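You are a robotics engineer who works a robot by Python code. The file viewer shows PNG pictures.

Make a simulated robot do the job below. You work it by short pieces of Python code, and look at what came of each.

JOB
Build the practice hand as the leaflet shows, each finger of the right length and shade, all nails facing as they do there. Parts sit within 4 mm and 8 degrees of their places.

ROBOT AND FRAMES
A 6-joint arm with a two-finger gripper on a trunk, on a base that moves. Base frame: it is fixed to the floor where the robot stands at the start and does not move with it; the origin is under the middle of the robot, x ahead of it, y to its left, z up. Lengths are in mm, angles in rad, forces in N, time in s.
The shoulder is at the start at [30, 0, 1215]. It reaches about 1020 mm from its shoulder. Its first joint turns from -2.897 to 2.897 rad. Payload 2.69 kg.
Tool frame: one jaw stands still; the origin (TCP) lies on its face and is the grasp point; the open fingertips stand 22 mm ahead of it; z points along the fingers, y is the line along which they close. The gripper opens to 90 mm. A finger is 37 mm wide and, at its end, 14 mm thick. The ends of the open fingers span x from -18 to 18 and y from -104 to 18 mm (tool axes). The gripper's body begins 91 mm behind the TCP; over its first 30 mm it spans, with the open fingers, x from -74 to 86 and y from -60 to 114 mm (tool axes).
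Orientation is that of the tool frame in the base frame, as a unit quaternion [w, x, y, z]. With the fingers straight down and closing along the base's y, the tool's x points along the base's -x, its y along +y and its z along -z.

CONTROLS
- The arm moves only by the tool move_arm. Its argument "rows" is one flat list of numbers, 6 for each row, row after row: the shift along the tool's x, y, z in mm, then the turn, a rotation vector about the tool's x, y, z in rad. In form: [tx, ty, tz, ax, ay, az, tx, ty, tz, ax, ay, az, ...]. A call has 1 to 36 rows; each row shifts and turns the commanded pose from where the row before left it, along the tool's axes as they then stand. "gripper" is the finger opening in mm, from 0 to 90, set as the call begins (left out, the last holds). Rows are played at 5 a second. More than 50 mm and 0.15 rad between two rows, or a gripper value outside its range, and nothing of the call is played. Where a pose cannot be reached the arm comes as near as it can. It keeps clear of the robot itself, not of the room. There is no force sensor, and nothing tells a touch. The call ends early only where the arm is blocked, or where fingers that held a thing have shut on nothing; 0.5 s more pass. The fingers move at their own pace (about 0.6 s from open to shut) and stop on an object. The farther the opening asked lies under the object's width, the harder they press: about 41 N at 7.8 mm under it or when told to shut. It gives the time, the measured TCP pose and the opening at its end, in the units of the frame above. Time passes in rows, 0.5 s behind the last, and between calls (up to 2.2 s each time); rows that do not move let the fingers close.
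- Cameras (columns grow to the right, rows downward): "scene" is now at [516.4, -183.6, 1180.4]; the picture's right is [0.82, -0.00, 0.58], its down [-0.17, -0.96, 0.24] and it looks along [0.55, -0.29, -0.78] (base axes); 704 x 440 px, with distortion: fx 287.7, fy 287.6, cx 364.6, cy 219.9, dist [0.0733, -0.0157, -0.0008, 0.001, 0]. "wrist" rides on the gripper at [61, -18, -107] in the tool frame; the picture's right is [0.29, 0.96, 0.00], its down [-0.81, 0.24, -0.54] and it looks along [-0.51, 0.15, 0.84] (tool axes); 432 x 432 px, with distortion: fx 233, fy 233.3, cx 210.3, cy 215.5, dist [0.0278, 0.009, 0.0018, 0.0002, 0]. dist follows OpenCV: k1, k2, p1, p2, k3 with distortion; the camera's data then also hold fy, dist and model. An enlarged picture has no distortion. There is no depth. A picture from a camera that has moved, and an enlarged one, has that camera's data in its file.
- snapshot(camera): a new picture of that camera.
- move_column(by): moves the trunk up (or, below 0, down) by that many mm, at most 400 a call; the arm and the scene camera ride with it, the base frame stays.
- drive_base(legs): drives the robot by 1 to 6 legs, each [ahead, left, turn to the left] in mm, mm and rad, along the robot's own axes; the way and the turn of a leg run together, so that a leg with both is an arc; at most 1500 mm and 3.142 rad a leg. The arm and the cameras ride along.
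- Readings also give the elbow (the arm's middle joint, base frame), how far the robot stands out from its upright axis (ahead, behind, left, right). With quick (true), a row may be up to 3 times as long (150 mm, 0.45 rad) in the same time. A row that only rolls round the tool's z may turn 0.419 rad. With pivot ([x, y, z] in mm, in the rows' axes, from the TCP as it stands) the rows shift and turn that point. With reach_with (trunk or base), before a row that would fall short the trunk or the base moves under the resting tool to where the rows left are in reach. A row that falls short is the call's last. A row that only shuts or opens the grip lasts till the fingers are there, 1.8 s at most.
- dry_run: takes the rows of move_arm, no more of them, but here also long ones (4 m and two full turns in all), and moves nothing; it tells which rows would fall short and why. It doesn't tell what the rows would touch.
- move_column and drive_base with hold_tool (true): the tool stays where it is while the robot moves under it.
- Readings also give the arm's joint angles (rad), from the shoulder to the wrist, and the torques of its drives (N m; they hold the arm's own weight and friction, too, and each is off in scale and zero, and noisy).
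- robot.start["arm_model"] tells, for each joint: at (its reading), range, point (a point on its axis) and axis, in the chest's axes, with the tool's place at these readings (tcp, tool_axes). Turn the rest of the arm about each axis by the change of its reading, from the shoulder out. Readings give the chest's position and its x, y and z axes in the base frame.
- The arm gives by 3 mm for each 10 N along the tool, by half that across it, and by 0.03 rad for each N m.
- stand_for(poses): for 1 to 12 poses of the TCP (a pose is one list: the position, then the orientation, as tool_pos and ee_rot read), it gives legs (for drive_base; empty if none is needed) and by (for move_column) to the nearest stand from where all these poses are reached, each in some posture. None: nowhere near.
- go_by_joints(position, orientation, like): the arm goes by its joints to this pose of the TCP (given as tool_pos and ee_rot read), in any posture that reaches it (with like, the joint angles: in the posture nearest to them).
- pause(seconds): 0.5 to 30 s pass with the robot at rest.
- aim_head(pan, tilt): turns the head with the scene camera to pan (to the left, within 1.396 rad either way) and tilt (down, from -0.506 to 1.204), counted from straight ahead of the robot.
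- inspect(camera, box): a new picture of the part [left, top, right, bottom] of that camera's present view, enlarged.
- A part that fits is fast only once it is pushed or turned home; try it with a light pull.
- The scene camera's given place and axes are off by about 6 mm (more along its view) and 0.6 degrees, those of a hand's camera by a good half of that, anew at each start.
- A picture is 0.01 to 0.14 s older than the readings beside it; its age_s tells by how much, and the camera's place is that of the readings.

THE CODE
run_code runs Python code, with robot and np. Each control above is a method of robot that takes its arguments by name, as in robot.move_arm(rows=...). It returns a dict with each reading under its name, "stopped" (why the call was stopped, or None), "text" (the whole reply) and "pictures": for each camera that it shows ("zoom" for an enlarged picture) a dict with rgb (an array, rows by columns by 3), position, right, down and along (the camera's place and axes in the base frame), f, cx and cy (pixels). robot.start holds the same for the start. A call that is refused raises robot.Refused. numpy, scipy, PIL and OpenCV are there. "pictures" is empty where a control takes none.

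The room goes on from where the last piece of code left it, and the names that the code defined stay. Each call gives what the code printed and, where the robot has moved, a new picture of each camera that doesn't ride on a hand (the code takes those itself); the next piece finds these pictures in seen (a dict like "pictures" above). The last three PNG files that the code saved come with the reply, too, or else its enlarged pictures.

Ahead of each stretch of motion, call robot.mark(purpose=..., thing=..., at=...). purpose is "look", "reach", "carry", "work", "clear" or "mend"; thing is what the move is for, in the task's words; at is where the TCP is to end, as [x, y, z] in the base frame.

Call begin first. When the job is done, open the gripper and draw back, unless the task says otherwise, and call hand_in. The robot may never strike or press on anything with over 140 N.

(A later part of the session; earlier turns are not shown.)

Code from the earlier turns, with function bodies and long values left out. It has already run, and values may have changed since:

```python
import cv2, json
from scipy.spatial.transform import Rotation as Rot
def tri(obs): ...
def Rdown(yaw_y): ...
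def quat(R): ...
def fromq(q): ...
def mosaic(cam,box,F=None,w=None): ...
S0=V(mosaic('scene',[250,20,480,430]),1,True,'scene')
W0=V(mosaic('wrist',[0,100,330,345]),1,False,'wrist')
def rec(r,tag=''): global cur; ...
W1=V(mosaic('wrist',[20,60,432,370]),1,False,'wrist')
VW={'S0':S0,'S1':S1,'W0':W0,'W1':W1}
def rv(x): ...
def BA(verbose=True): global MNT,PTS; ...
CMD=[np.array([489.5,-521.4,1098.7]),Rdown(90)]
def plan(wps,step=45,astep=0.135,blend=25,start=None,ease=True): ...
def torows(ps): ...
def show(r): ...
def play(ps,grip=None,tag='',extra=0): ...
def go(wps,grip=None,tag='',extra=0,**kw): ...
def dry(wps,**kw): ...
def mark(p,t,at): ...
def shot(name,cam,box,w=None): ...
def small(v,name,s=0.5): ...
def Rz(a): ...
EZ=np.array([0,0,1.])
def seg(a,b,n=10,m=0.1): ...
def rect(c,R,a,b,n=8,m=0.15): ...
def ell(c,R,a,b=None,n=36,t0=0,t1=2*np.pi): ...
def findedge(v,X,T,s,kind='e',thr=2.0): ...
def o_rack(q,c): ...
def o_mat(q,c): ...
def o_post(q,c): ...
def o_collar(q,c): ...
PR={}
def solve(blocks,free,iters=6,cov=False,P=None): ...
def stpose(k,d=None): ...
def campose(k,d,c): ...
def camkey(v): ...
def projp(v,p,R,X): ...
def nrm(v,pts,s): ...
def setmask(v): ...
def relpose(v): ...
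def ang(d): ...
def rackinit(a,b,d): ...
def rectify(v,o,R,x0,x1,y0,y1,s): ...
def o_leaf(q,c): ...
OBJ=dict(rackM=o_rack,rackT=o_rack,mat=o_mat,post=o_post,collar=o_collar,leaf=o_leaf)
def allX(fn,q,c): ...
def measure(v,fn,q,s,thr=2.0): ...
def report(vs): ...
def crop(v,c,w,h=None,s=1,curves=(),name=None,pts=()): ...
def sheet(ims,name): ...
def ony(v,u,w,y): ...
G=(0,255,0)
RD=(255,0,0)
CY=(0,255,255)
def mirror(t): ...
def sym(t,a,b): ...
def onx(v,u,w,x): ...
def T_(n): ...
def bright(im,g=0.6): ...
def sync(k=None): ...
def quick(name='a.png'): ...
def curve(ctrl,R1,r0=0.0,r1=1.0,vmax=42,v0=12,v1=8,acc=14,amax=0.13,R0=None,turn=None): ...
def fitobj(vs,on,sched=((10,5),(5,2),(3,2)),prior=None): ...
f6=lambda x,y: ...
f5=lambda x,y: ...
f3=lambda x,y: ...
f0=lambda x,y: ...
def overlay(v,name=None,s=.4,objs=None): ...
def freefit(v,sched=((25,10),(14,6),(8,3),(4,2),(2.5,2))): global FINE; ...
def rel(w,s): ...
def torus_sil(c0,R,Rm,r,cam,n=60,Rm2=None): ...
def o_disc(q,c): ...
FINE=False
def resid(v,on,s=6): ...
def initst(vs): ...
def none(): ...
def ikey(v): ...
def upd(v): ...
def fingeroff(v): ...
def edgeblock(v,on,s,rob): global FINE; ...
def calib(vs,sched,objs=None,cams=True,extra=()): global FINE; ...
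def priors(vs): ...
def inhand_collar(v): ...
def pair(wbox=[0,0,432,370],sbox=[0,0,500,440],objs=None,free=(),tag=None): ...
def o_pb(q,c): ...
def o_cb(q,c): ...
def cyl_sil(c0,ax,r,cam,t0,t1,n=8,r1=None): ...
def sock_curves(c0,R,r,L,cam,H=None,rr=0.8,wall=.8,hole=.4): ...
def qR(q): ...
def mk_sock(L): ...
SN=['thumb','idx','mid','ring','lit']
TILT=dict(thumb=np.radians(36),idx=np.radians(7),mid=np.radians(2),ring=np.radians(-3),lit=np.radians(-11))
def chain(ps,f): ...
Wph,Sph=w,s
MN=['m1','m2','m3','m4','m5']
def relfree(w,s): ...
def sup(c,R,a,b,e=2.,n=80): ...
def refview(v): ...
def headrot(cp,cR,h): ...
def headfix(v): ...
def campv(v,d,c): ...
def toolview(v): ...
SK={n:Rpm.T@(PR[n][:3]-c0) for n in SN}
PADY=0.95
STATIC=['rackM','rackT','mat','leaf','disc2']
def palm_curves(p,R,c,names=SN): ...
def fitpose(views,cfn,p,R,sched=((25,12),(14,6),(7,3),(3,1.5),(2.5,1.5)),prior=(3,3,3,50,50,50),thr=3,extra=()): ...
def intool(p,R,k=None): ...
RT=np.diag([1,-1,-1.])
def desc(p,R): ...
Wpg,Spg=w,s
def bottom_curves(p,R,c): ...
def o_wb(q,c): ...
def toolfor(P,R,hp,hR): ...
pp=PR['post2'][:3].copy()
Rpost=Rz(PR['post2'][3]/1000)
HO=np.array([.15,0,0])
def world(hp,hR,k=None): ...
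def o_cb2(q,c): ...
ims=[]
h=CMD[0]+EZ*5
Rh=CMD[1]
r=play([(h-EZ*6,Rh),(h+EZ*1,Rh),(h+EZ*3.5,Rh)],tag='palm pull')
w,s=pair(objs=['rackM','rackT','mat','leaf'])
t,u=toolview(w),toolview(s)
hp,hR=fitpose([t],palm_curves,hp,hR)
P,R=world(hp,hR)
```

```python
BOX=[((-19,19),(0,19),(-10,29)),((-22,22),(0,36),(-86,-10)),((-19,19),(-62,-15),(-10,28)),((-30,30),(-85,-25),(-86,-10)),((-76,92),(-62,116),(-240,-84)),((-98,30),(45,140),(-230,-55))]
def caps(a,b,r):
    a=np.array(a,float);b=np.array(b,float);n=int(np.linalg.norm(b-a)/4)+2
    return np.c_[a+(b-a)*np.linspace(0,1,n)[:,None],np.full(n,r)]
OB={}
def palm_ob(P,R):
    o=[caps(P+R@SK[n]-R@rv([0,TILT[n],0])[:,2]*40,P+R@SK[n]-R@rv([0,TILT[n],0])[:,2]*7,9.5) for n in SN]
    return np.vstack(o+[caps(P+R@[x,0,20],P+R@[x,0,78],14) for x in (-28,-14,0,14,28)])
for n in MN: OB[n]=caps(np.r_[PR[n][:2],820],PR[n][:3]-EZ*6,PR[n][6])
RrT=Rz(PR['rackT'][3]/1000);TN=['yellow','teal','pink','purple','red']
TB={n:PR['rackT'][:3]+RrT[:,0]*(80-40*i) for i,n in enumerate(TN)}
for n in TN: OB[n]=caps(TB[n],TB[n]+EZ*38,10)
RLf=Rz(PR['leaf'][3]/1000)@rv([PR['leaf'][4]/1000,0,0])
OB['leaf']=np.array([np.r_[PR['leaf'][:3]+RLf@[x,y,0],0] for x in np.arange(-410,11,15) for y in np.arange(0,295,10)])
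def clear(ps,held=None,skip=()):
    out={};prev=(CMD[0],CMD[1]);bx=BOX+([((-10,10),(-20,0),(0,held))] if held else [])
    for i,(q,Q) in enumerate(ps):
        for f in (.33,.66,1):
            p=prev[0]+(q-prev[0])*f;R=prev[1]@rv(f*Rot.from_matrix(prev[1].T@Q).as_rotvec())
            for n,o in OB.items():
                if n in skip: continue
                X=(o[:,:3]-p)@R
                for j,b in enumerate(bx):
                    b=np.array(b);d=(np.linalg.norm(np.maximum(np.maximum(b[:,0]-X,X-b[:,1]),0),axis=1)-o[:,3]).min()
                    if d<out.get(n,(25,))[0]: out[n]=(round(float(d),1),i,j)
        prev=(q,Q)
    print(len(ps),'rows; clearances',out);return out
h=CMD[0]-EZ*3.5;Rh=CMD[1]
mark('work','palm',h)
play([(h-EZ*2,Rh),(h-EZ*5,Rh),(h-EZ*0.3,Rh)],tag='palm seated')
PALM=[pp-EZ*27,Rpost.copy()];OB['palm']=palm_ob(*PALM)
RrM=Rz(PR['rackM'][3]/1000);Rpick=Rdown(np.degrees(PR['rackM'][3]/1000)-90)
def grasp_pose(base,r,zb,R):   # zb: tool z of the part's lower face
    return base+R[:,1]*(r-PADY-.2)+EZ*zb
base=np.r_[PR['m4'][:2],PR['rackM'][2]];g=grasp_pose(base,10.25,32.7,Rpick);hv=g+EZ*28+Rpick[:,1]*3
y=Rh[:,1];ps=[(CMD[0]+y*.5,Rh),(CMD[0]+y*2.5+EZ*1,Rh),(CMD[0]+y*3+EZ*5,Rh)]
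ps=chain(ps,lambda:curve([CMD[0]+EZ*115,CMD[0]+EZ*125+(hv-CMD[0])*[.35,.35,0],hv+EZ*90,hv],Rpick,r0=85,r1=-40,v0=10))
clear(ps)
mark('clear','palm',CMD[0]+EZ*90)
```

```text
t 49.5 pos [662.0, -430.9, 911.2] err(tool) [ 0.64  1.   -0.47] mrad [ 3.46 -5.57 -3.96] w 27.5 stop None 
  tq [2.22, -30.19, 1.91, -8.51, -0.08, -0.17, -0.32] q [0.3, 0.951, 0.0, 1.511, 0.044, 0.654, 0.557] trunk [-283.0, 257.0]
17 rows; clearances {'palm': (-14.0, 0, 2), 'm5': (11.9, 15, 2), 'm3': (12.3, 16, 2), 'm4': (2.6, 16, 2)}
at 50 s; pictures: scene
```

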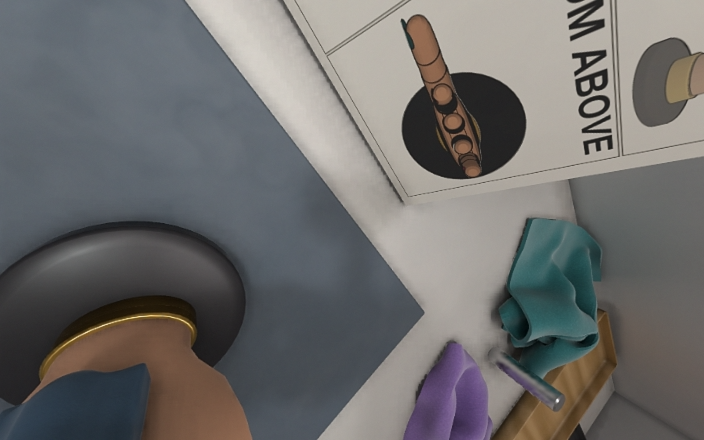

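```python
y=Rh[:,1];ps=[(CMD[0]+y*.5,Rh),(CMD[0]+y*2.5+EZ*1,Rh),(CMD[0]+y*3+EZ*5,Rh)]
ps=chain(ps,lambda:curve([CMD[0]+EZ*45,CMD[0]+EZ*110,hv+EZ*115,hv+EZ*30,hv],Rpick,r0=80,r1=-40,v0=10))
print(np.array([np.r_[Rpost.T@(p-CMD[0]),Rot.from_matrix(Rh.T@R).as_rotvec()[2]] for p,R in ps]))
clear(ps[7:],skip=['palm'])
mark('reach','thumb middle piece',g)
play(ps,grip=38,tag='hover m4')
LEFT=list(MN)
w,s=pair(objs=STATIC[:4]+LEFT)
P,R=fitpose([w,s],palm_curves,*PALM,prior=(1,1,1,15,15,15));print('palm in post frame',Rpost.T@(P-pp),Rot.from_matrix(Rpost.T@R).as_rotvec()*1000)
sheet([overlay(w,s=.33),overlay(s,s=.25)],'a.png')
```

```text
[[  -0.     -0.5     0.02    0.  ]
 [  -0.     -2.5     1.09    0.  ]
 [  -0.     -3.      5.11    0.  ]
 [  -0.     -3.     20.85    0.  ]
 [  -0.     -3.     49.14    0.  ]
 [   0.35   -3.68   87.75    0.  ]
 [  15.95  -33.79  104.15    0.1 ]
 [  32.21  -65.18  104.1     0.23]
 [  46.22  -92.23  101.06    0.35]
 [  59.32 -117.51   96.71    0.47]
 [  72.17 -142.32   90.42    0.59]
 [  85.16 -167.41   80.27    0.72]
 [  97.32 -190.88   59.47    0.84]
 [  99.64 -195.36   26.52    0.94]
 [  99.64 -195.36    0.12    0.97]
 [  99.64 -195.36  -18.74    0.97]
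 [  99.64 -195.36  -30.08    0.97]]
10 rows; clearances {'m5': (12.3, 9, 2), 'm3': (12.3, 9, 2), 'm4': (2.6, 9, 2)}
t 54.7 pos [749.3, -231.7, 879.7] err(tool) [-0.41 -1.91  0.91] mrad [-4.81 -3.58 -5.64] w 37.8 stop None 
  tq [1.25, -32.8, 1.62, -9.01, 0.02, -0.02, -0.29] q [-0.031, 1.136, 0.0, 1.19, -0.009, 0.805, 1.895] trunk [-283.0, 257.0]
w 35 [ 0.46 -0.92  0.3  -1.15 -2.3  -0.19] rackM 46 0.10; rackT 22 0.22; mat 14 0.89; leaf 49 0.16; m2 51 0.68; m3 49 0.48; m4 47 0.30; m5 49 0.29
s 35 [ 0.46 -0.92  0.3  -1.15 -2.3  -0.19] rackM 23 0.31; rackT 7 0.68; mat 26 1.03; leaf 16 0.35; m5 48 0.63
fit [] d [0. 0. 0. 0. 0. 0.] sd [ 1.  1.  1. 15. 15. 15.]
palm in post frame [  0.   0. -27.] [0. 0. 0.]
at 55 s; pictures: scene, a.png
```

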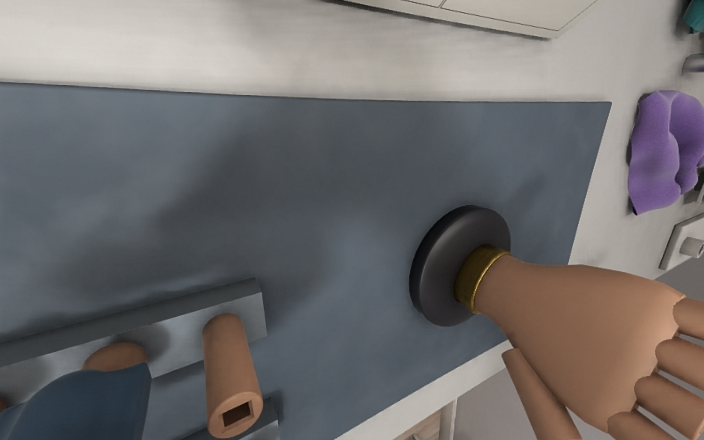

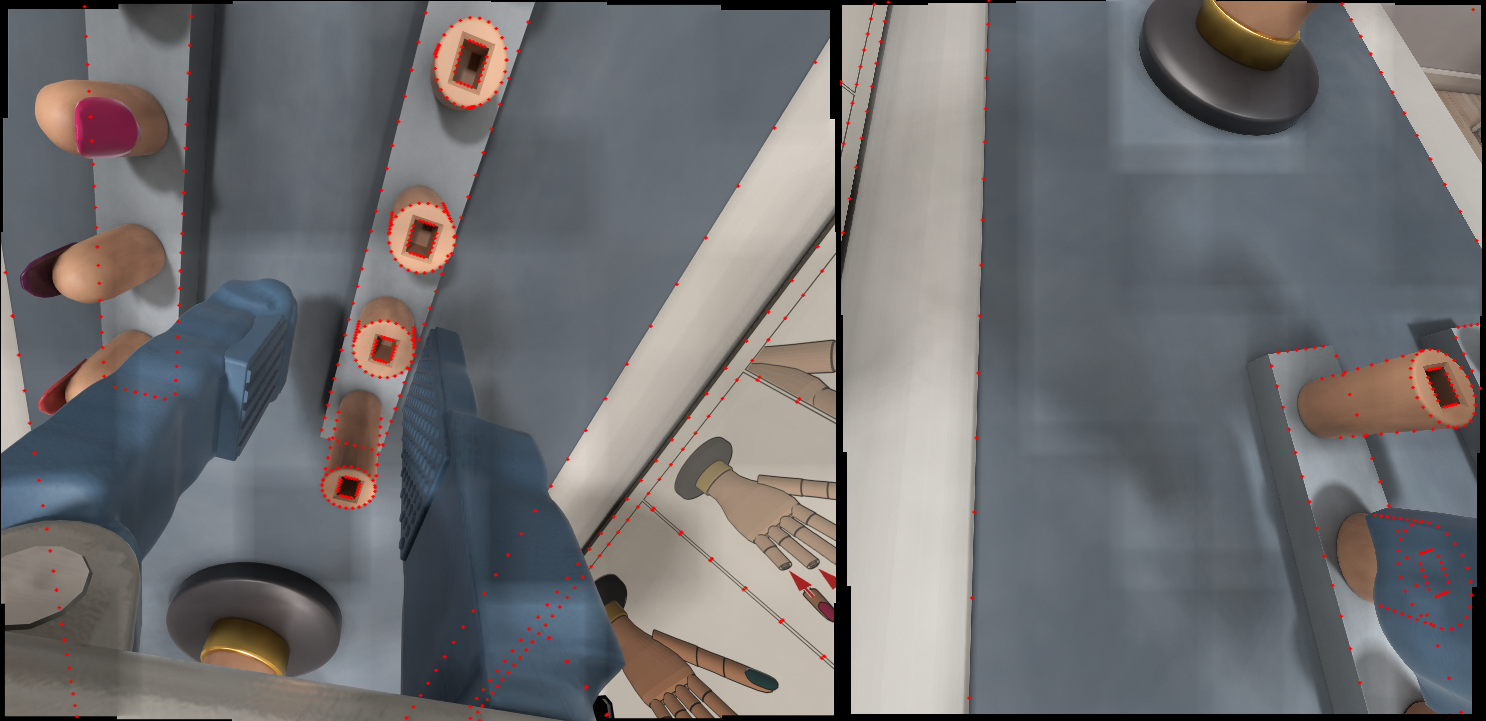

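```python
DIM=dict(m1=(8.8,40),m2=(8.8,26),m3=(8.8,40),m4=(10.27,26),m5=(8.8,52))
def mid_curves(n):
    r,L=DIM[n]
    def f(p,R,c):   # p: centre of the lower face
        out=sock_curves(p+R[:,2]*L,R,r,L-2,c,wall=1.5)
        X,T,far=torus_sil(p+R[:,2]*.8,R,r-.8,.8,c,36);N=(X-p);N-=np.outer(N@R[:,2],R[:,2]);d=c-X
        good=(d*N).sum(1)/np.linalg.norm(N,axis=1)/np.linalg.norm(d,axis=1)>.12
        return out+[(X,T,'e',np.where(good,.7,99))]
    return f
def pick(n,zb,thing,lift=24):
    sync()
    base=np.r_[PR[n][:2],PR['rackM'][2]+.05];g=grasp_pose(base,DIM[n][0],zb,Rpick)
    mark('reach',thing,g)
    play(curve([g+Rpick[:,1]*2.5+EZ*7,g+Rpick[:,1]*.7],Rpick,v0=8,v1=4,vmax=14,r1=.6),tag='at '+n)
    r=play([],grip=0,extra=2,tag='grip '+n)
    assert r['width']>12
    mark('carry',thing,g+EZ*lift)
    play(curve([CMD[0]+EZ*lift],Rpick,v0=3,vmax=9,acc=5),tag='lift '+n)
def pts(cs): return np.vstack([o[0][np.broadcast_to(o[3],len(o[0]))<50] for o in cs])
pick('m4',32.7,'thumb middle piece')
w=shot('Wa','wrist',[140,130,262,252]);upd(w);t=toolview(w);t.mask=None
hp,hR=fitpose([t],mid_curves('m4'),np.array([0,-9.2,32.7]),RT);print(desc(hp,hR))
bright_=bright(crop(t,t.proj([0,-9,22]),520,560,1.5,[(pts(mid_curves('m4')(hp,hR,t.p)),G),(rect(hp-hR[:,2]*14,hR,4,3,6,0)[0],CY)]),.8);sheet([bright_],'a.png')
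```

```text
sync: true-cmd [-1.16 -1.21  0.61] [-7.34 -4.03 -5.45]
t 56.0 pos [749.8, -228.1, 852.4] err(tool) [ 3.18 -0.19  0.26] mrad [ 3.58 -4.82  3.16] w 37.8 stop None 
  tq [1.28, -33.43, 1.48, -9.05, 0.01, 0.06, -0.32] q [-0.033, 1.189, 0.0, 1.159, -0.005, 0.794, 1.902] trunk [-283.0, 257.0]
t 57.0 pos [750.4, -229.1, 854.0] err(tool) [ 2.4   0.67 -1.34] mrad [4.82 3.58 1.56] w 19.3 stop None 
  tq [1.03, -33.41, 1.39, -8.82, -0.01, 0.01, -0.27] q [-0.03, 1.189, 0.0, 1.161, 0.007, 0.792, 1.892] trunk [-283.0, 257.0]
t 58.3 pos [750.7, -229.2, 876.9] err(tool) [ 2.39  0.99 -0.24] mrad [4.82 3.58 1.56] w 19.3 stop None 
  tq [1.4, -32.35, 1.69, -9.11, -0.02, 0.14, -0.31] q [-0.03, 1.147, 0.0, 1.18, 0.007, 0.815, 1.892] trunk [-283.0, 257.0]
fit [(53, 0.38)] d [  1.05  -1.52  -1.56  18.11 -34.54  -6.94] sd [0.07 0.05 0.17 2.03 1.77 6.81]
(array([  1.05, -10.72,  31.14]), array([ 18.11, -34.54,  -6.94]))
at 58 s; pictures: scene, a.png
```

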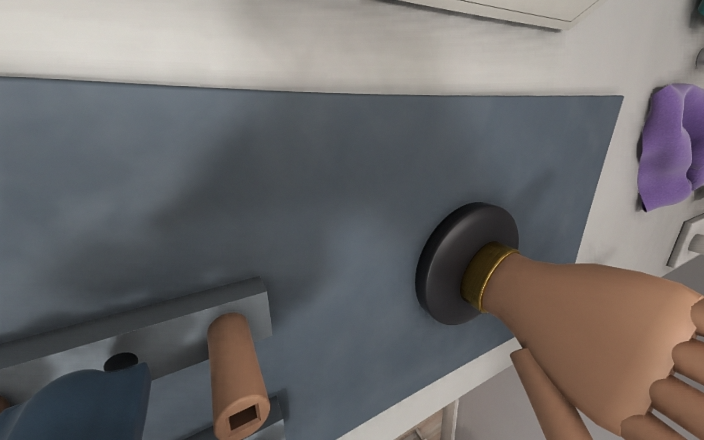

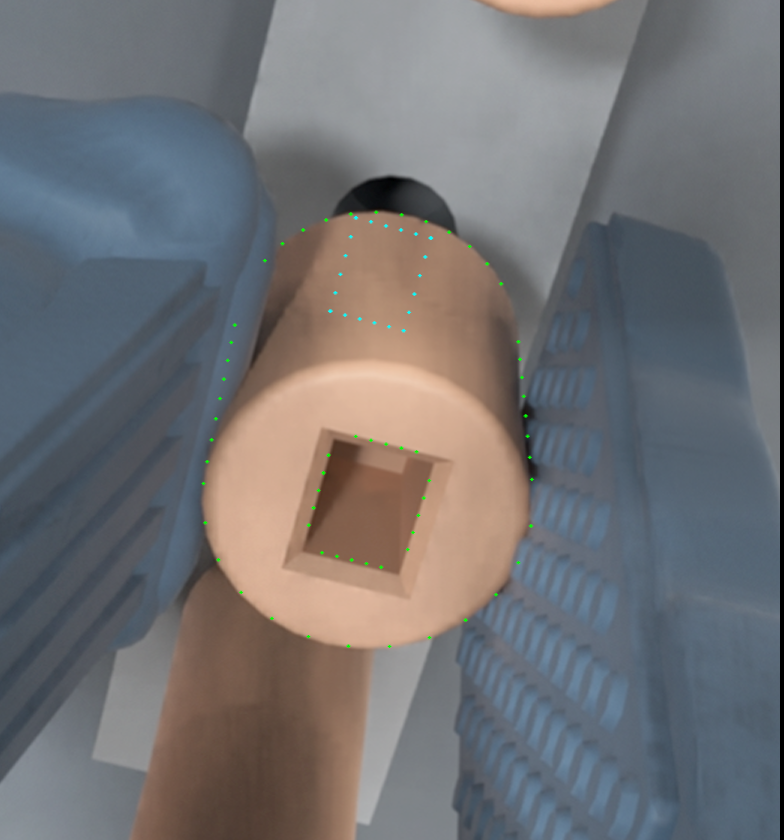

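```python
Wm4=w;W35,S35=VW['W_35'],VW['S_35']
SHP=dict(hole=np.array([4.21,3.22,1.0,1.0]),rr=np.array([.8]))
def part_curves(p,R,c,rt,rb,L,H,rr,outer=True,bottom=True,wall=1.,t1=None):
    a,b,cw,cd=H;ax=R[:,2];c0_=p+ax*L
    Xi,T=rect(c0_-ax*cd,R,a,b,7,.15);Xo,_=rect(c0_,R,a+cw,b+cw,7,.2)
    N=np.cross(T,ax);d=c-Xi;d/=np.linalg.norm(d,axis=1)[:,None];vis=((d@ax)*cw-(d*N).sum(1)*cd)/np.hypot(cw,cd)
    dist=np.linalg.norm(c-c0_);wide=vis*1.41*1400/dist>5
    out=[(np.where((vis>0)[:,None],Xi,Xo),T,'e',np.where(wide|(vis<0),.4,1.))]
    if outer: out.append((Xo,T,'e',np.where(wide&FINE,.5,99)))
    X,T,far=torus_sil(c0_-ax*rr,R,rt-rr,rr,c,48);out.append((X,T,'e',np.where(far,.6,99)))
    X,T=cyl_sil(c0_,ax,rt,c,-2,-(L-2) if t1 is None else -t1,10,rb);out.append((X,T,'e',wall))
    if bottom:
        X,T=ell(p,R,rb,n=48);N=(X-p)/rb;d=c-X;good=(d*N).sum(1)/np.linalg.norm(d,axis=1)>.12
        out.append((X,T,'e',np.where(good,.6,99)))
    return out
FINE=True
for n,vs in (('m4',[S0,W0,W1,Wph,W35,Wpg]),('m3',[S0,W1,Wph,W35]),('m2',[S0,W1,W35]),('m5',[S0,W0,Wph,Sph,W35,S35,Wpg]),('m1',[S0,W1])):
    OBJ['x']=lambda q,c:part_curves(q[:3],qR(q),c,q[6],q[7],q[8],q[9:13],q[13])
    PR['x']=np.r_[PR[n][:2],819.95,PR[n][3],0,0,DIM[n][0],DIM[n][0],DIM[n][1],4.21,3.22,1,1,.8]
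    sd=fitobj(vs,'x',((6,3),(4,2),(3,1.5),(2,1.5)),prior=[1,1,.05,30,1,1,1,1,1,.1,.1,.1,.1,.5]);print(n,PR['x'],[round(float(np.median(np.abs(v.meas['x'][2](PR['st%d'%v.k],PR[camkey(v)],PR['x'])*v.meas['x'][3]))),2) for v in vs])
    if n=='m4': x4=PR['x'].copy()
sheet([crop(v,v.proj(x4[:3]+EZ*14),w_,w_,500/w_,[(pts(OBJ['x'](x4,v.p)),G)]) for v,w_ in ((S0,150),(W35,300),(Wpg,330))],'a.png')
```

```text
m4 [ 739.7  -228.39  820.08 1280.93   -1.15   -1.07   10.31   10.25   25.95    4.22    3.23    1.03    1.02    0.74] [0.16, 0.33, 0.25, 0.18, 0.18, 0.41]
m3 [ 751.21 -190.11  820.04 1281.56   -0.59   -0.67    8.85    8.76   39.96    4.23    3.23    1.03    1.02    0.85] [0.12, 0.22, 0.12, 0.22]
m2 [ 762.67 -151.83  819.93 1282.1    -0.81    0.96    8.87    8.54   26.09    4.25    3.24    1.03    1.05    0.81] [0.18, 0.18, 0.13]
m5 [ 728.26 -266.65  819.92 1281.72    0.19   -1.98    8.91    8.72   52.05    4.25    3.23    1.04    0.96    0.89] [0.12, 0.3, 0.14, 0.31, 0.29, 0.3, 0.84]
m1 [ 774.33 -113.53  819.97 1278.18    0.07    0.15    8.83    8.72   39.94    4.21    3.24    0.93    1.05    0.94] [0.14, 0.17]
at 58 s; pictures: a.png
```

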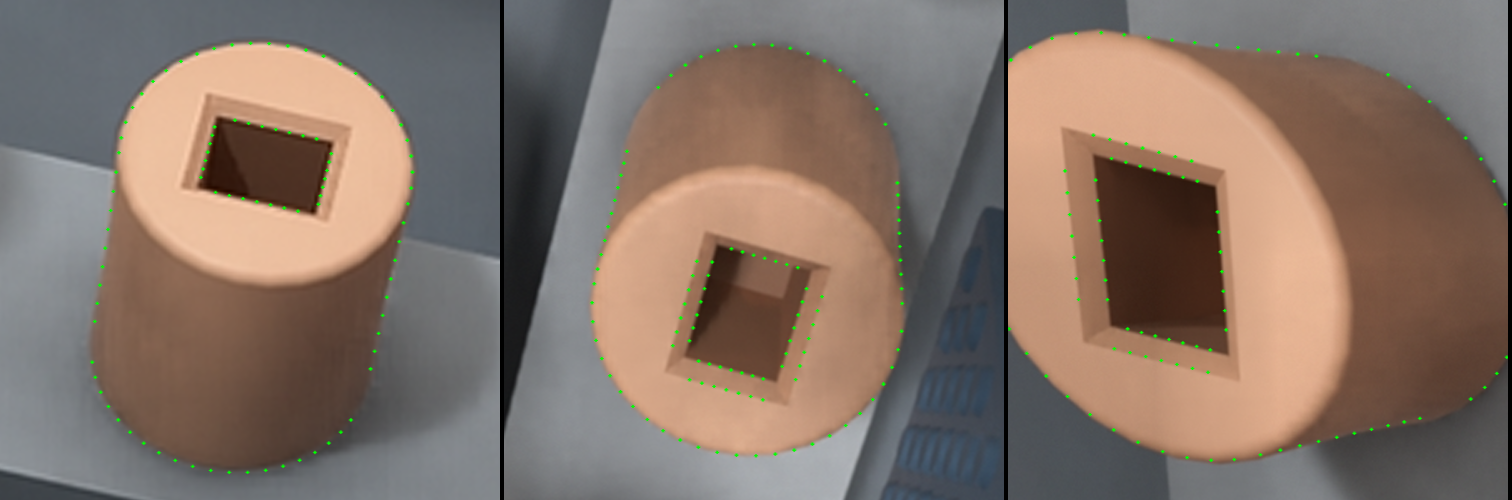

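```python
PADY=0.1
HOLE=np.array([4.23,3.23,1.02,1.02])
DIM=dict(m1=(8.86,40),m2=(8.86,26),m3=(8.86,40),m4=(10.31,26),m5=(8.86,52))
def mid_curves(n,held=True):
    r,L=DIM[n]
    def f(p,R,c):
        o=part_curves(p,R,c,r,r-.2,L,HOLE,.8,wall=1.5)
        if held:   # hidden by the moving jaw
            o=[(X,T,k,np.where((X[:,1]<p[1]-r*.72)&(X[:,2]>8)&(X[:,2]<45),99,sg)) for X,T,k,sg in o]
        return o
    return f
_fp=fitpose
def fitpose(views,cfn,p,R,sched=((25,12),(14,6),(7,3),(3,1.5),(2.5,1.5)),prior=(3,3,3,50,50,50),thr=3,extra=(),quiet=False):
    global FINE
    P={'d':np.zeros(6)};pose=lambda d:(p+d[:3],rv(d[3:]/1000)@R)
    for s,rob in sched:
        FINE=s<=3
        B=[(['d'],lambda d:d/np.array(prior),0)]+[(['d'],lambda d,f=f:f(*pose(d)),0) for f in extra];fs=[]
        for v in views:
            cf=cfn[v.cam] if isinstance(cfn,dict) else cfn
            f=lambda q,c,cf=cf:cf(*pose(q),c)
            ok,m,n,sg=measure(v,f,P['d'],s,thr if s>3 else 1.5)
            fn=lambda d,v=v,f=f,ok=ok,m=m,n=n,sg=sg:((v.proj(allX(f,d,v.p)[ok])-m)*n).sum(1)/sg
            B.append((['d'],fn,rob));fs.append((fn,sg))
        sd=solve(B,['d'],5,P=P)
    if not quiet: print('fit',[(len(sg),round(float(np.median(np.abs(fn(P['d'])*sg))),2)) for fn,sg in fs if len(sg)],'d',P['d'],'sd',sd['d'])
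    return pose(P['d'])
t=toolview(Wm4);t.mask=None
hp,hR=fitpose([t],mid_curves('m4'),hp,RT);print(desc(hp,hR))
def seat(n,extraL=0,palm=None):
    P,R=PALM if palm is None else palm;Rs=R@rv([0,TILT[n],0]);return P+R@SK[n]+Rs[:,2]*extraL,Rs
Sp,Rs=seat('thumb');ax=Rs[:,2]
h,Rh=toolfor(Sp+ax*36,Rs,hp,hR)
ps=curve([CMD[0]+EZ*40,CMD[0]+EZ*110,h+ax*45,h],Rh,r0=30,r1=-15,vmax=36,acc=10,v0=9,v1=6)
OB.pop('m4',None);LEFT.remove('m4');clear(ps,held=47);print(robot.dry_run(rows=torows(ps))['text']);print(h)
```

```text
fit [(96, 0.19)] d [ -0.7    0.2    2.1   18.13  -0.44 -10.28] sd [0.05 0.05 0.14 1.76 2.   3.64]
(array([  0.34, -10.52,  33.25]), array([ 18.13,  -0.44, -10.28]))
14 rows; clearances {'m3': (12.8, 0, 2), 'm5': (12.7, 0, 2), 'palm': (19.7, 13, 6)}
every row is in reach
[ 594.84 -355.01  969.51]
at 58 s; pictures: scene
```

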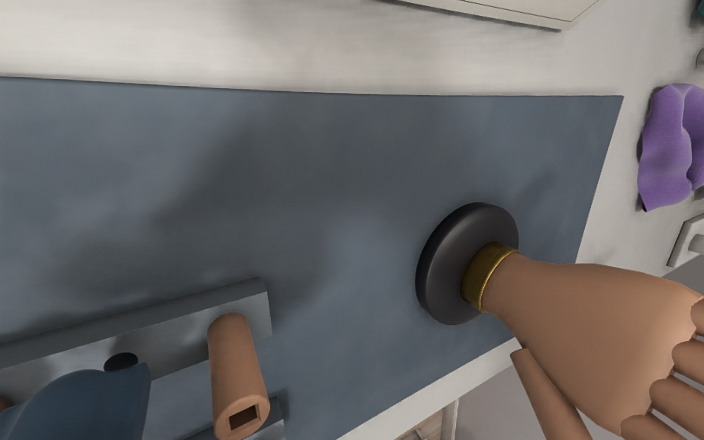

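```python
mark('carry','thumb middle piece',h-ax*36)
play(ps,tag='m4 hover')
w,s=pair()
t=toolview(w);t.mask=None
hp,hR=fitpose([t],mid_curves('m4'),hp,hR);print(desc(hp,hR))
def palm_curves(p,R,c,names=SN):
    out=[]
    for n in names:
        Rs=R@rv([0,TILT[n],0]);L=16 if n=='thumb' else 12;r=11.0 if n=='thumb' else 9.48
        out+=part_curves(p+R@SK[n]-Rs[:,2]*L,Rs,c,r,r,L,HOLE,.8,bottom=False,wall=1.5)
    return out
def maskheld(w,hp,hR,r,L,peg=14):
    t=toolview(w);X=np.vstack([ell(hp,hR,r+.6)[0],ell(hp+hR[:,2]*L,hR,r+.6)[0]])
    cv2.fillPoly(w.mask,[cv2.convexHull(t.proj(X).astype(np.int32))],0)
    X=np.vstack([rect(hp,hR,4.5,3.5,2,0)[0],rect(hp-hR[:,2]*peg,hR,4.5,3.5,2,0)[0]])
    cv2.fillPoly(w.mask,[cv2.convexHull(t.proj(X).astype(np.int32))],0)
for v in (w,s): maskheld(v,hp,hR,*DIM['m4'])
P,R=fitpose([w,s],palm_curves,*PALM,prior=(1,1,1,15,15,15));print('palm in post frame',Rpost.T@(P-pp),Rot.from_matrix(Rpost.T@R).as_rotvec()*1000)
Sp,Rs=seat('thumb',palm=(P,R));Hp,HR=world(hp,hR);print('part in socket frame',Rs.T@(Hp-Sp),Rot.from_matrix(Rs.T@HR).as_rotvec()*1000)
sheet([crop(v,v.proj(Sp)+o,800,1100,.75,[(pts(palm_curves(P,R,v.p)),G)]) for v,o in ((w,[0,250]),(s,[0,-250]))],'a.png')
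```

```text
t 61.4 pos [595.6, -354.6, 969.3] err(tool) [0.   0.84 0.27] mrad [ 2.4   5.82 -0.47] w 19.3 stop None 
  tq [1.48, -23.55, 1.45, -5.98, -0.29, 0.87, -0.24] q [-0.007, 0.674, 0.0, 2.142, -1.785, 0.475, 2.615] trunk [-283.0, 257.0]
w 39 [-2.21  2.23  0.39  2.94 -0.35 -1.06] rackM 18 0.16; rackT 8 0.41; mat 41 0.34; leaf 167 0.46; disc2 32 0.25
s 39 [-2.21  2.23  0.39  2.94 -0.35 -1.06] mat 37 0.65; leaf 147 0.13; disc2 23 1.47
fit [(95, 0.23)] d [-0.27  0.06  0.11 -1.96 -3.06  0.48] sd [0.06 0.05 0.14 1.74 1.97 3.64]
(array([  0.07, -10.46,  33.35]), array([16.19, -3.5 , -9.77]))
fit [(65, 0.3), (418, 0.33)] d [-0.01 -0.43 -0.02  0.    0.33  5.54] sd [0.05 0.04 0.01 0.36 0.43 0.29]
palm in post frame [ -0.33   0.28 -27.02] [ 0.25 -0.21  5.54]
part in socket frame [ 2.58 -1.26 38.01] [ 2.36 -4.63 -6.69]
at 61 s; pictures: scene, a.png
```

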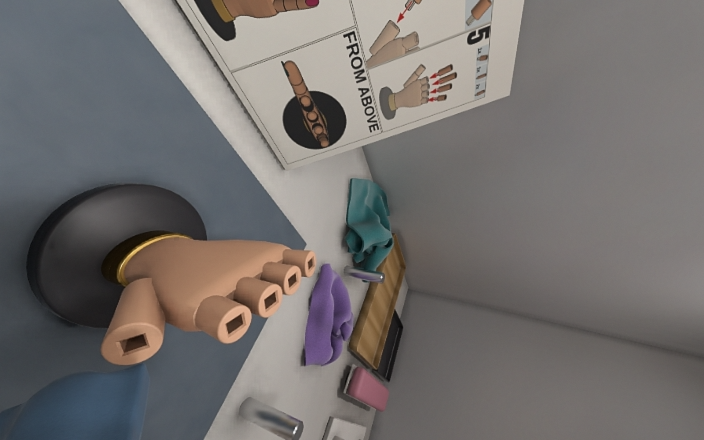

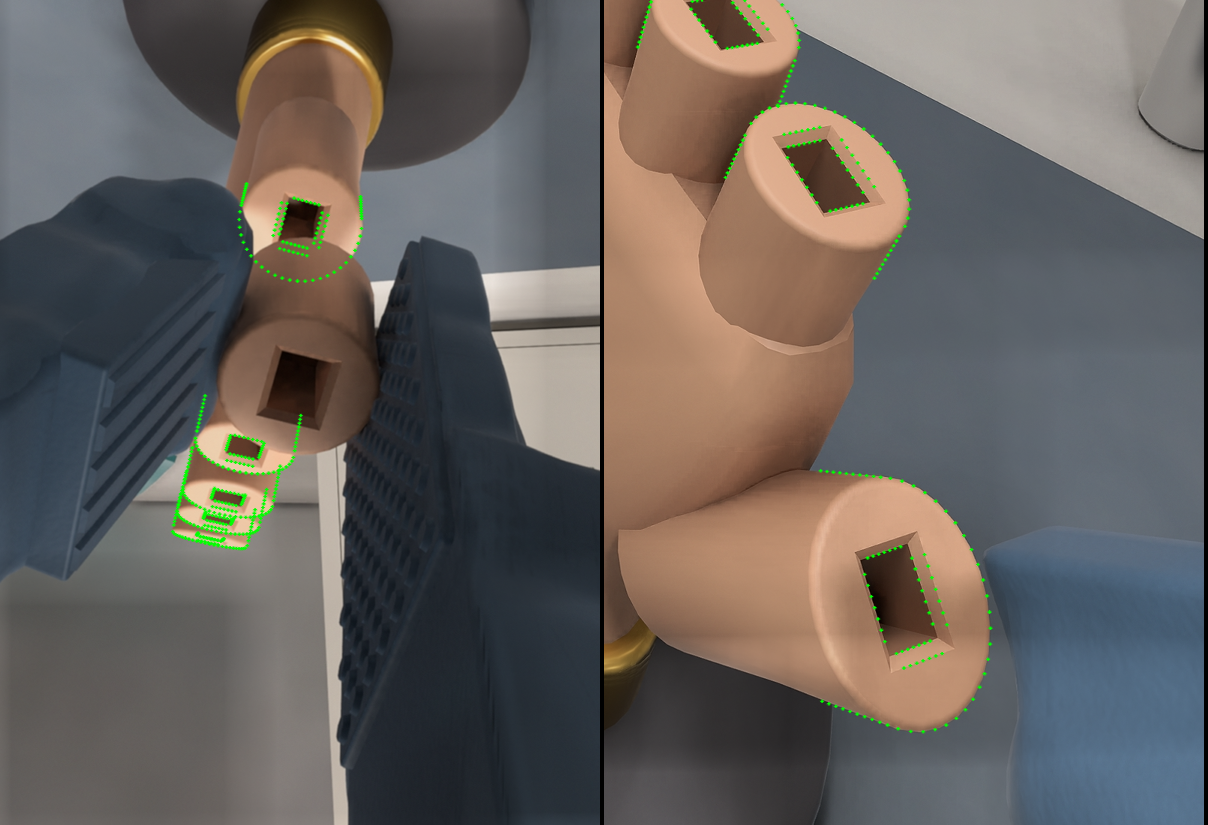

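```python
PALM=[P,R]
for n,vs,L in (('thumb',[s],30),('idx',[s],14)):
    r_=11.0 if n=='thumb' else 9.48
    f=lambda p,R,c:part_curves(p-R[:,2]*L,R,c,r_,r_,L,HOLE,.8,bottom=False,wall=.7)
    a,b=seat(n);a2,b2=fitpose(vs,f,a,b,((4,2),(3,1.5)),prior=(.1,.1,.1,30,30,30),quiet=True);print(n,b.T@(a2-a),Rot.from_matrix(b.T@b2).as_rotvec()*1000)
sync()
Sp,Rs=seat('thumb');ax=Rs[:,2]
h,Rh=toolfor(Sp,Rs,hp,hR)
play(curve([h+ax*25,h+ax*19],Rh,r1=.6,vmax=8,v0=6,v1=4),tag='m4 near')
def check(n,sock,names=SN,cf=None,extraL=0,ex=None,img=True):
    global hp,hR,w,s,PALM
    w,s=pair([90,40,432,330],[0,60,440,440])
    t=toolview(w);t.mask=None
    cf=cf or mid_curves(n)
    hp,hR=fitpose([t],cf,hp,hR);print(desc(hp,hR))
    for v in (w,s): maskheld(v,hp,hR,*DIM[n][:2])
    pc=(lambda p,R,c:palm_curves(p,R,c,names)) if ex is None else ex
    P,R=fitpose([w,s],pc,*PALM,((10,5),(6,3),(3,1.5),(2.5,1.5)),prior=(.5,.5,.1,8,8,8));print('palm in post frame',Rpost.T@(P-pp),Rot.from_matrix(Rpost.T@R).as_rotvec()*1000)
    PALM=[P,R];Sp,Rs=seat(sock,extraL);Hp,HR=world(hp,hR);print('PART in socket frame',Rs.T@(Hp-Sp),Rot.from_matrix(Rs.T@HR).as_rotvec()*1000)
    if img:
        X=pts(cf(hp,hR,t.p));tp,tR=stpose(w.k)
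        sheet([bright(crop(w,t.proj([0,-9,20]),600,800,.8,[(pts(pc(P,R,w.p)),G),(X@tR.T+tp,CY)]),.8),crop(s,s.proj(Sp)+[-250,-200],900,1400,.457,[(pts(pc(P,R,s.p)),G)])],'a.png')
    return Sp,Rs
Sp,Rs=check('m4','thumb')
```

```text
thumb [ 0.02  0.04 -0.03] [-0.13  8.15  4.67]
idx [-0.02  0.05 -0.02] [-10.79  -5.26   5.39]
sync: true-cmd [ 2.3   0.53 -1.89] [1.33 7.87 1.66]
t 62.4 pos [604.5, -365.3, 955.3] err(tool) [-2.96  1.77  2.69] mrad [-2.07 -5.4  -1.23] w 19.3 stop None 
  tq [0.78, -24.39, 1.59, -5.27, -0.33, 0.96, -0.23] q [0.016, 0.716, 0.0, 2.119, -1.862, 0.478, 2.665] trunk [-283.0, 257.0]
w 40 [-3.98  1.93 -0.11  0.33  1.5  -0.39] rackM 13 0.37; mat 18 0.38; leaf 146 0.40; disc2 32 0.17
s 40 [-3.98  1.93 -0.11  0.33  1.5  -0.39] mat 30 0.64; leaf 84 0.10; disc2 21 1.25
fit [(97, 0.23)] d [ 0.04 -0.03 -0.01  1.85  2.6  -0.01] sd [0.06 0.05 0.13 1.81 1.93 3.75]
(array([  0.11, -10.49,  33.34]), array([18.03, -0.89, -9.81]))
fit [(140, 0.2), (354, 0.34)] d [ 0.04  0.16 -0.04  0.07 -0.94 -0.45] sd [0.08 0.05 0.01 0.54 0.72 0.29]
palm in post frame [ -0.23   0.14 -27.06] [-0.52  0.32  5.08]
PART in socket frame [ 0.06  0.17 18.57] [1.17 1.08 2.26]
at 62 s; pictures: scene, a.png
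```

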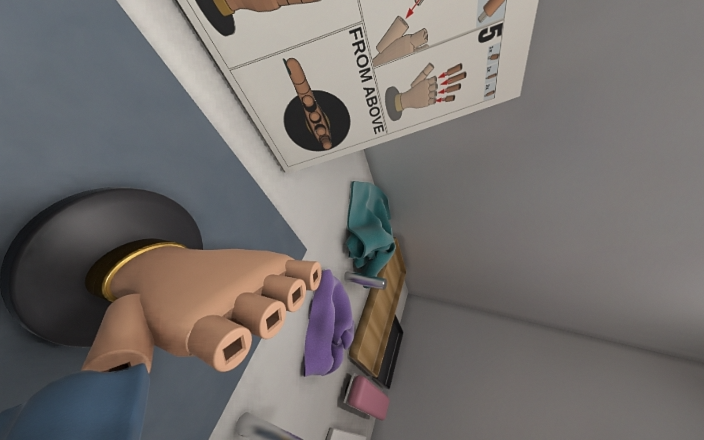

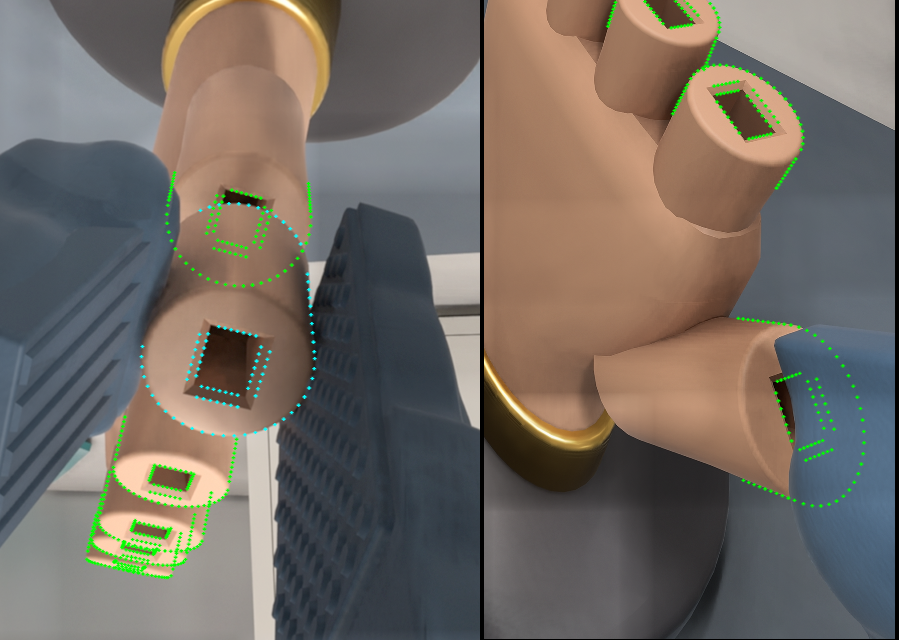

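```python
def gapnow(Sp,Rs):
    Hp,HR=world(hp,hR);return Rs.T@(Hp-Sp)
def insert(n,sock,thing,over=2.5,**kw):
    global Sp,Rs
    sync();ax=Rs[:,2];h,Rh=toolfor(Sp,Rs,hp,hR);g0=gapnow(Sp,Rs)[2]
    mark('work',thing,h)
    play(curve([h+ax*(g0*.3+16*.7),h+ax*15,h+ax*8.5],Rh,r1=.4,vmax=5,v0=4,v1=3.5),tag=n+' started')
    P0=PALM[0].copy();z0=hp[2]
    Sp,Rs=check(n,sock,img=False,**kw)
    assert gapnow(Sp,Rs)[2]<10 and np.linalg.norm(PALM[0]-P0)<1.2 and abs(hp[2]-z0)<1,'not entering'
    g0=gapnow(Sp,Rs)[2]
    play(curve([CMD[0]-ax*(g0+over)],Rh,vmax=5,v0=4,v1=2.5,acc=3),tag=n+' home')
    Sp,Rs=check(n,sock,**kw)
insert('m4','thumb','thumb middle piece')
```

```text
sync: true-cmd [ 0.33 -0.09  0.4 ] [-1.06 -4.21 -1.45]
t 63.3 pos [607.0, -369.9, 948.3] err(tool) [-3.23  0.78  0.91] mrad [ 0.15 -2.25 -2.06] w 19.3 stop None 
  tq [1.54, -24.73, 1.34, -6.16, -0.29, 0.99, -0.24] q [0.026, 0.738, 0.0, 2.101, -1.881, 0.476, 2.676] trunk [-283.0, 257.0]
w 41 [-2.11  2.28 -0.46  1.15  1.66 -0.43] rackM 12 0.38; mat 18 0.37; leaf 144 0.39; disc2 31 0.19
s 41 [-2.11  2.28 -0.46  1.15  1.66 -0.43] mat 27 0.56; leaf 83 0.07; disc2 22 1.29
fit [(96, 0.2)] d [ 0.    0.02 -0.01 -1.03 -0.27 -0.48] sd [0.05 0.05 0.13 1.91 1.93 3.71]
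(array([  0.12, -10.47,  33.33]), array([ 17.  ,  -1.17, -10.29]))
fit [(204, 0.22), (344, 0.33)] d [ 0.03 -0.08  0.06  1.56  2.47 -2.65] sd [0.07 0.05 0.01 0.5  0.65 0.28]
palm in post frame [ -0.32   0.17 -27.  ] [ 0.41 -2.44  2.43]
PART in socket frame [-0.09 -0.33  9.07] [-2.47  3.41  4.08]
t 64.0 pos [611.1, -373.4, 940.7] err(tool) [-3.04  1.79 -1.37] mrad [ 3.58 -3.89 -3.19] w 18.8 stop None 
  tq [3.0, -22.12, 1.5, -5.93, -0.25, 0.95, -0.33] q [0.035, 0.761, 0.0, 2.084, -1.901, 0.476, 2.69] trunk [-283.0, 257.0]
w 42 [-3.03  2.25 -0.46  3.44 -0.19 -0.07] rackM 11 0.42; mat 17 0.30; leaf 136 0.42; disc2 30 0.19
s 42 [-3.03  2.25 -0.46  3.44 -0.19 -0.07] mat 23 0.45; leaf 79 0.09; disc2 21 1.29
fit [(98, 0.22)] d [-0.01  0.01  0.03  0.07  0.32  0.34] sd [0.06 0.05 0.14 1.81 1.94 3.75]
(array([  0.1 , -10.46,  33.36]), array([17.06, -0.85, -9.95]))
fit [(229, 0.36), (338, 0.34)] d [-0.01 -0.05 -0.03 -6.27 -2.38 -1.72] sd [0.07 0.05 0.01 0.47 0.6  0.27]
palm in post frame [ -0.35   0.21 -27.03] [2.5  3.94 0.7 ]
PART in socket frame [-0.14 -0.35  0.18] [-4.22 -2.27  3.61]
at 64 s; pictures: scene, a.png
```

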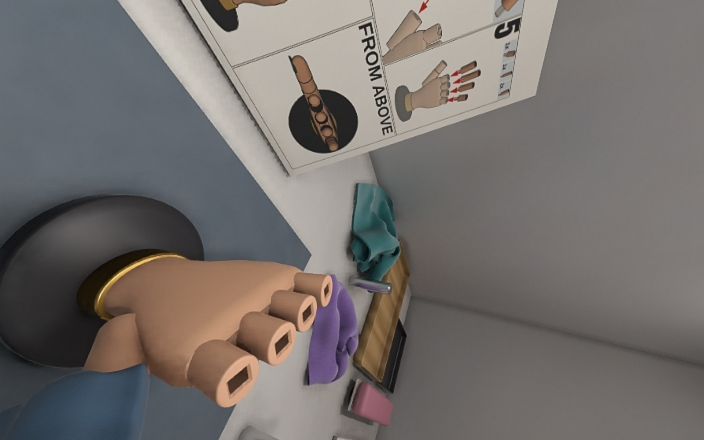

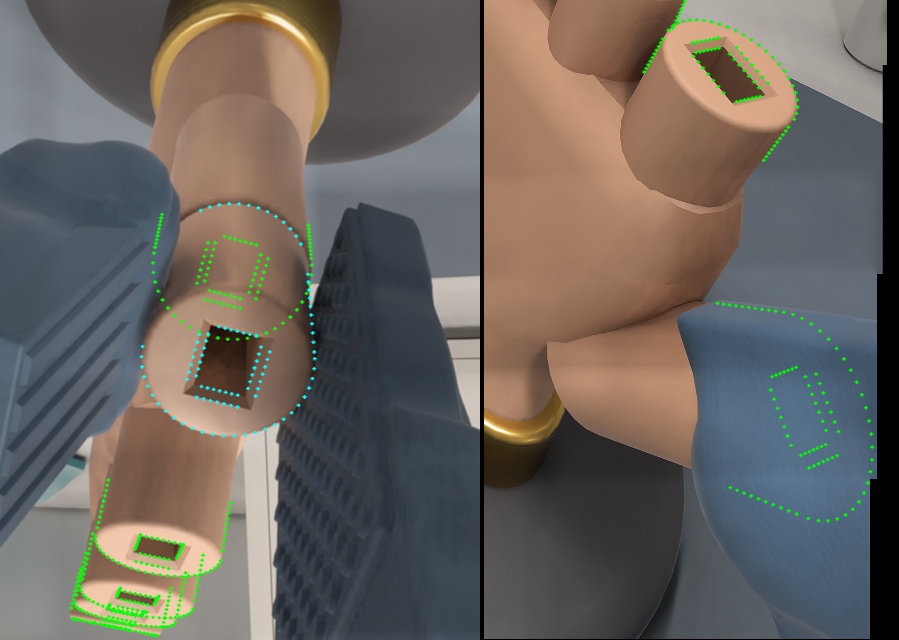

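```python
BUILT={}
def built(n,sock,L0=0):
    Sp,Rs=seat(sock,L0);BUILT[n]=(sock,L0);OB['b'+n]=caps(Sp+Rs[:,2]*5,Sp+Rs[:,2]*(DIM[n][1]-6),DIM[n][0])
def leave_path(hv,Rn,unload=2.3,out=(22,60),hi=None,turn=None,via=None):
    Rh=CMD[1];ax=-Rh[:,2];y=Rh[:,1];c=CMD[0]+ax*unload
    ps=[(c+y*.3,Rh),(c+y*2.3+ax*.7,Rh),(c+y*3+ax*4,Rh)]
    def f():
        a=CMD[0]+ax*out[1];top=hv.copy();top[2]=max(a[2]-5,hv[2]+60) if hi is None else hi
        return curve([CMD[0]+ax*out[0],a]+(via or [])+[top,hv+EZ*28,hv],Rn,r0=out[1]*.7,r1=-40,v0=10,turn=turn)
    return chain(ps,f)
def hover_for(n,zb):
    base=np.r_[PR[n][:2],PR['rackM'][2]];g=grasp_pose(base,DIM[n][0],zb,Rpick);return g,g+EZ*29+Rpick[:,1]*3
built('m4','thumb')
g,hv=hover_for('m2',32.7)
off=np.array([-2.6,2.1,-0.5])   # my camera-frame TCP lies 5.5 mm behind the robot's
ps=leave_path(hv+off*np.array([1,1,0])-EZ*1,Rpick);clear(ps[4:]);print(robot.dry_run(rows=torows(ps))['text'])
mark('clear','thumb middle piece',ps[4][0])
mark('reach','little finger middle piece',g)
play(ps,grip=34,tag='hover m2')
def racklook(objs):
    global w,s
    w,s=pair([0,0,432,370],[0,0,704,440],objs=STATIC[:4]+objs)
    print('true-cmd',CMD[1].T@(stpose(w.k)[0]-CMD[0]))
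racklook(LEFT);sheet([overlay(w,s=.25),crop(s,s.proj(PALM[0]+EZ*60),1500,2400,.225)],'a.png')
```

```text
13 rows; clearances {'palm': (14.9, 0, 2), 'bm4': (-6.5, 0, 2), 'm1': (12.0, 12, 2), 'm3': (14.4, 12, 2), 'm2': (5.5, 12, 2)}
every row is in reach
t 67.8 pos [774.9, -155.4, 881.0] err(tool) [-1.2   4.24 -0.39] mrad [ 0.78 -4.4   4.36] w 34.3 stop None 
  tq [1.49, -34.47, 1.11, -9.41, 0.05, -0.01, -0.26] q [-0.136, 1.215, 0.0, 1.009, -0.003, 0.915, 2.005] trunk [-283.0, 257.0]
w 43 [-1.06 -0.09  0.15  1.01 -2.26  0.09] rackM 67 0.15; rackT 26 0.33; mat 34 1.84; leaf 46 0.19; m1 51 0.78; m2 45 0.40; m3 48 0.42; m5 48 0.14
s 43 [-1.06 -0.09  0.15  1.01 -2.26  0.09] rackM 44 0.19; rackT 27 0.31; mat 45 1.27; leaf 48 0.17; m3 48 0.67; m5 49 0.48
true-cmd [-1.59  3.24 -0.55]
at 68 s; pictures: scene, a.png
```

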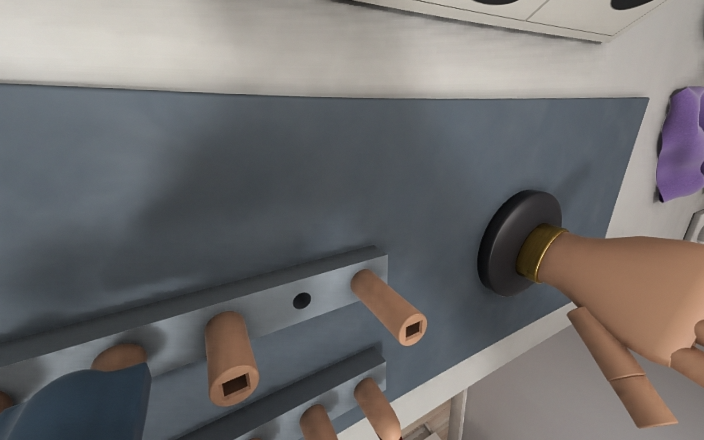

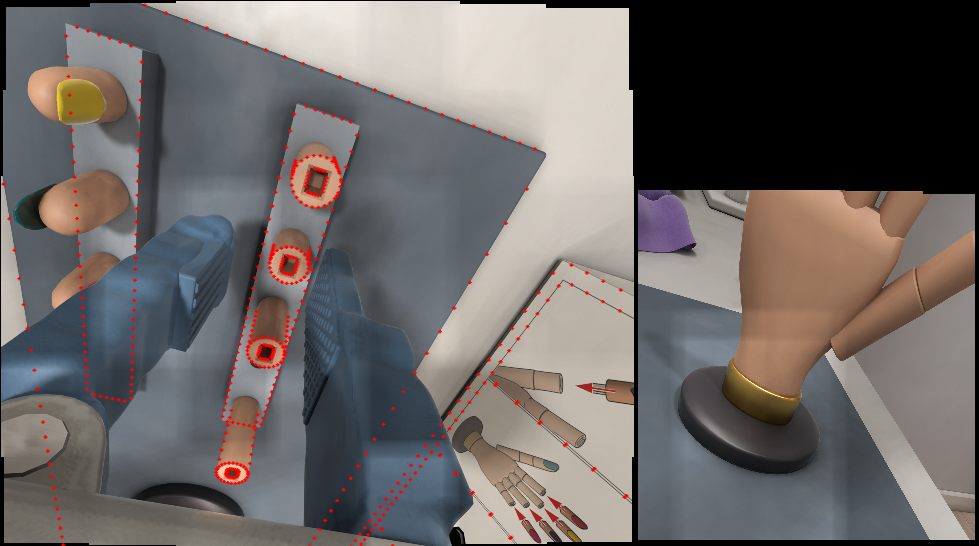

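```python
def grab(n,zb,thing,base=None,Rk=None,cf=None,hR0=RT):
    global hp,hR,w,t
    sync();Rk=Rpick if Rk is None else Rk
    base=np.r_[PR[n][:2],PR['rackM'][2]+.05] if base is None else base;g=grasp_pose(base,DIM[n][0],zb,Rk)
    mark('reach',thing,g)
    play(curve([g+Rk[:,1]*2.5+EZ*7,g+Rk[:,1]*.5],Rk,v0=8,v1=4,vmax=14,r1=.6),tag='at '+n)
    r=play([],grip=0,extra=2,tag='grip '+n)
    assert r['width']>12
    w=shot('Wa','wrist',[140,120,262,252]);upd(w);t=toolview(w);t.mask=None
    hp,hR=fitpose([t],cf or mid_curves(n),np.array([0,PADY-DIM[n][0],zb]),hR0);print(desc(hp,hR))
def carry(n,sock,thing,L0=0,gap=22,turn=None,up=None,via=None,run=True,offs=0):
    global ps
    Sp,Rs=seat(sock,L0);ax=Rs[:,2];h,Rh=toolfor(Sp+ax*gap,Rs,hp,hR);h=h+offs
    OB.pop(n,None)
    if n in LEFT: LEFT.remove(n)
    ps=[(CMD[0]+EZ*z,CMD[1]) for z in (3,9,18)]
    top=CMD[0].copy();top[2]=h[2]+15 if up is None else up
    ps=chain(ps,lambda:curve([CMD[0]+EZ*30,top]+(via or [])+[h+ax*36,h],Rh,r0=35,r1=-18,vmax=38,acc=10,v0=10,v1=6,turn=turn))
    c=clear(ps,held=hp[2]+15);d=robot.dry_run(rows=torows(ps))['text'];print(d)
    if run:
        assert min(v[0] for v in c.values())>2.5 and d.startswith('every')
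        mark('carry',thing,h-ax*gap);play(ps,tag=n+' hover')
grab('m2',32.7,'little finger middle piece')
carry('m2','lit','little finger middle piece')
Sp,Rs=check('m2','lit',names=SN[1:])
```

```text
sync: true-cmd [-1.59  3.24 -0.55] [-1.09 -2.78  4.26]
t 68.8 pos [772.8, -153.3, 851.9] err(tool) [1.47 1.02 0.76] mrad [ 0.82  5.6  -4.04] w 34.3 stop None 
  tq [0.96, -34.21, 1.29, -9.36, -0.07, -0.03, -0.26] q [-0.134, 1.262, 0.0, 0.993, 0.007, 0.881, 1.99] trunk [-283.0, 257.0]
t 69.8 pos [772.9, -153.4, 852.3] err(tool) [1.4  1.15 0.36] mrad [ 2.02  3.99 -4.04] w 15.8 stop None 
  tq [1.34, -34.2, 1.63, -9.32, -0.05, 0.09, -0.27] q [-0.134, 1.262, 0.0, 0.991, 0.005, 0.883, 1.99] trunk [-283.0, 257.0]
fit [(99, 0.18)] d [ 0.6  -0.36 -0.73 24.53  1.26 -0.5 ] sd [0.06 0.05 0.15 1.86 2.06 3.61]
(array([ 0.6 , -9.12, 31.97]), array([24.53,  1.26, -0.5 ]))
19 rows; clearances {'m1': (12.5, 0, 3), 'm3': (12.3, 0, 3), 'yellow': (8.1, 0, 3), 'teal': (5.1, 0, 3), 'pink': (8.1, 0, 3), 'palm': (4.6, 18, 6)}
every row is in reach
t 74.8 pos [687.7, -468.3, 998.6] err(tool) [-0.21  2.57  0.68] mrad [3.08 1.87 2.99] w 15.8 stop None 
  tq [1.05, -32.51, 1.29, -9.83, 0.18, 0.26, -0.26] q [0.374, 0.981, 0.0, 1.168, 0.12, 1.145, 0.466] trunk [-283.0, 257.0]
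w 46 [ 1.   -1.72  0.25 -0.1   0.36  0.45] rackM 31 0.21; mat 15 0.55; leaf 102 0.15; disc2 56 0.56
s 46 [ 1.   -1.72  0.25 -0.1   0.36  0.45] mat 46 0.89; leaf 40 0.09; disc2 27 0.42
fit [(88, 0.2)] d [-0.36  0.1   0.39 -2.45 -3.73  2.23] sd [0.07 0.05 0.16 1.78 2.07 4.  ]
(array([ 0.23, -9.02, 32.36]), array([22.08, -2.44,  1.77]))
fit [(330, 0.27), (25, 0.44)] d [ 0.14  0.35  0.23  6.93  2.73 -0.42] sd [0.18 0.16 0.02 1.47 1.61 0.25]
palm in post frame [ -0.16  -0.13 -26.8 ] [ 0.28 -3.17  0.29]
PART in socket frame [-1.63 -2.24 21.54] [ 3.31  8.7  -4.91]
at 75 s; pictures: scene, a.png
```

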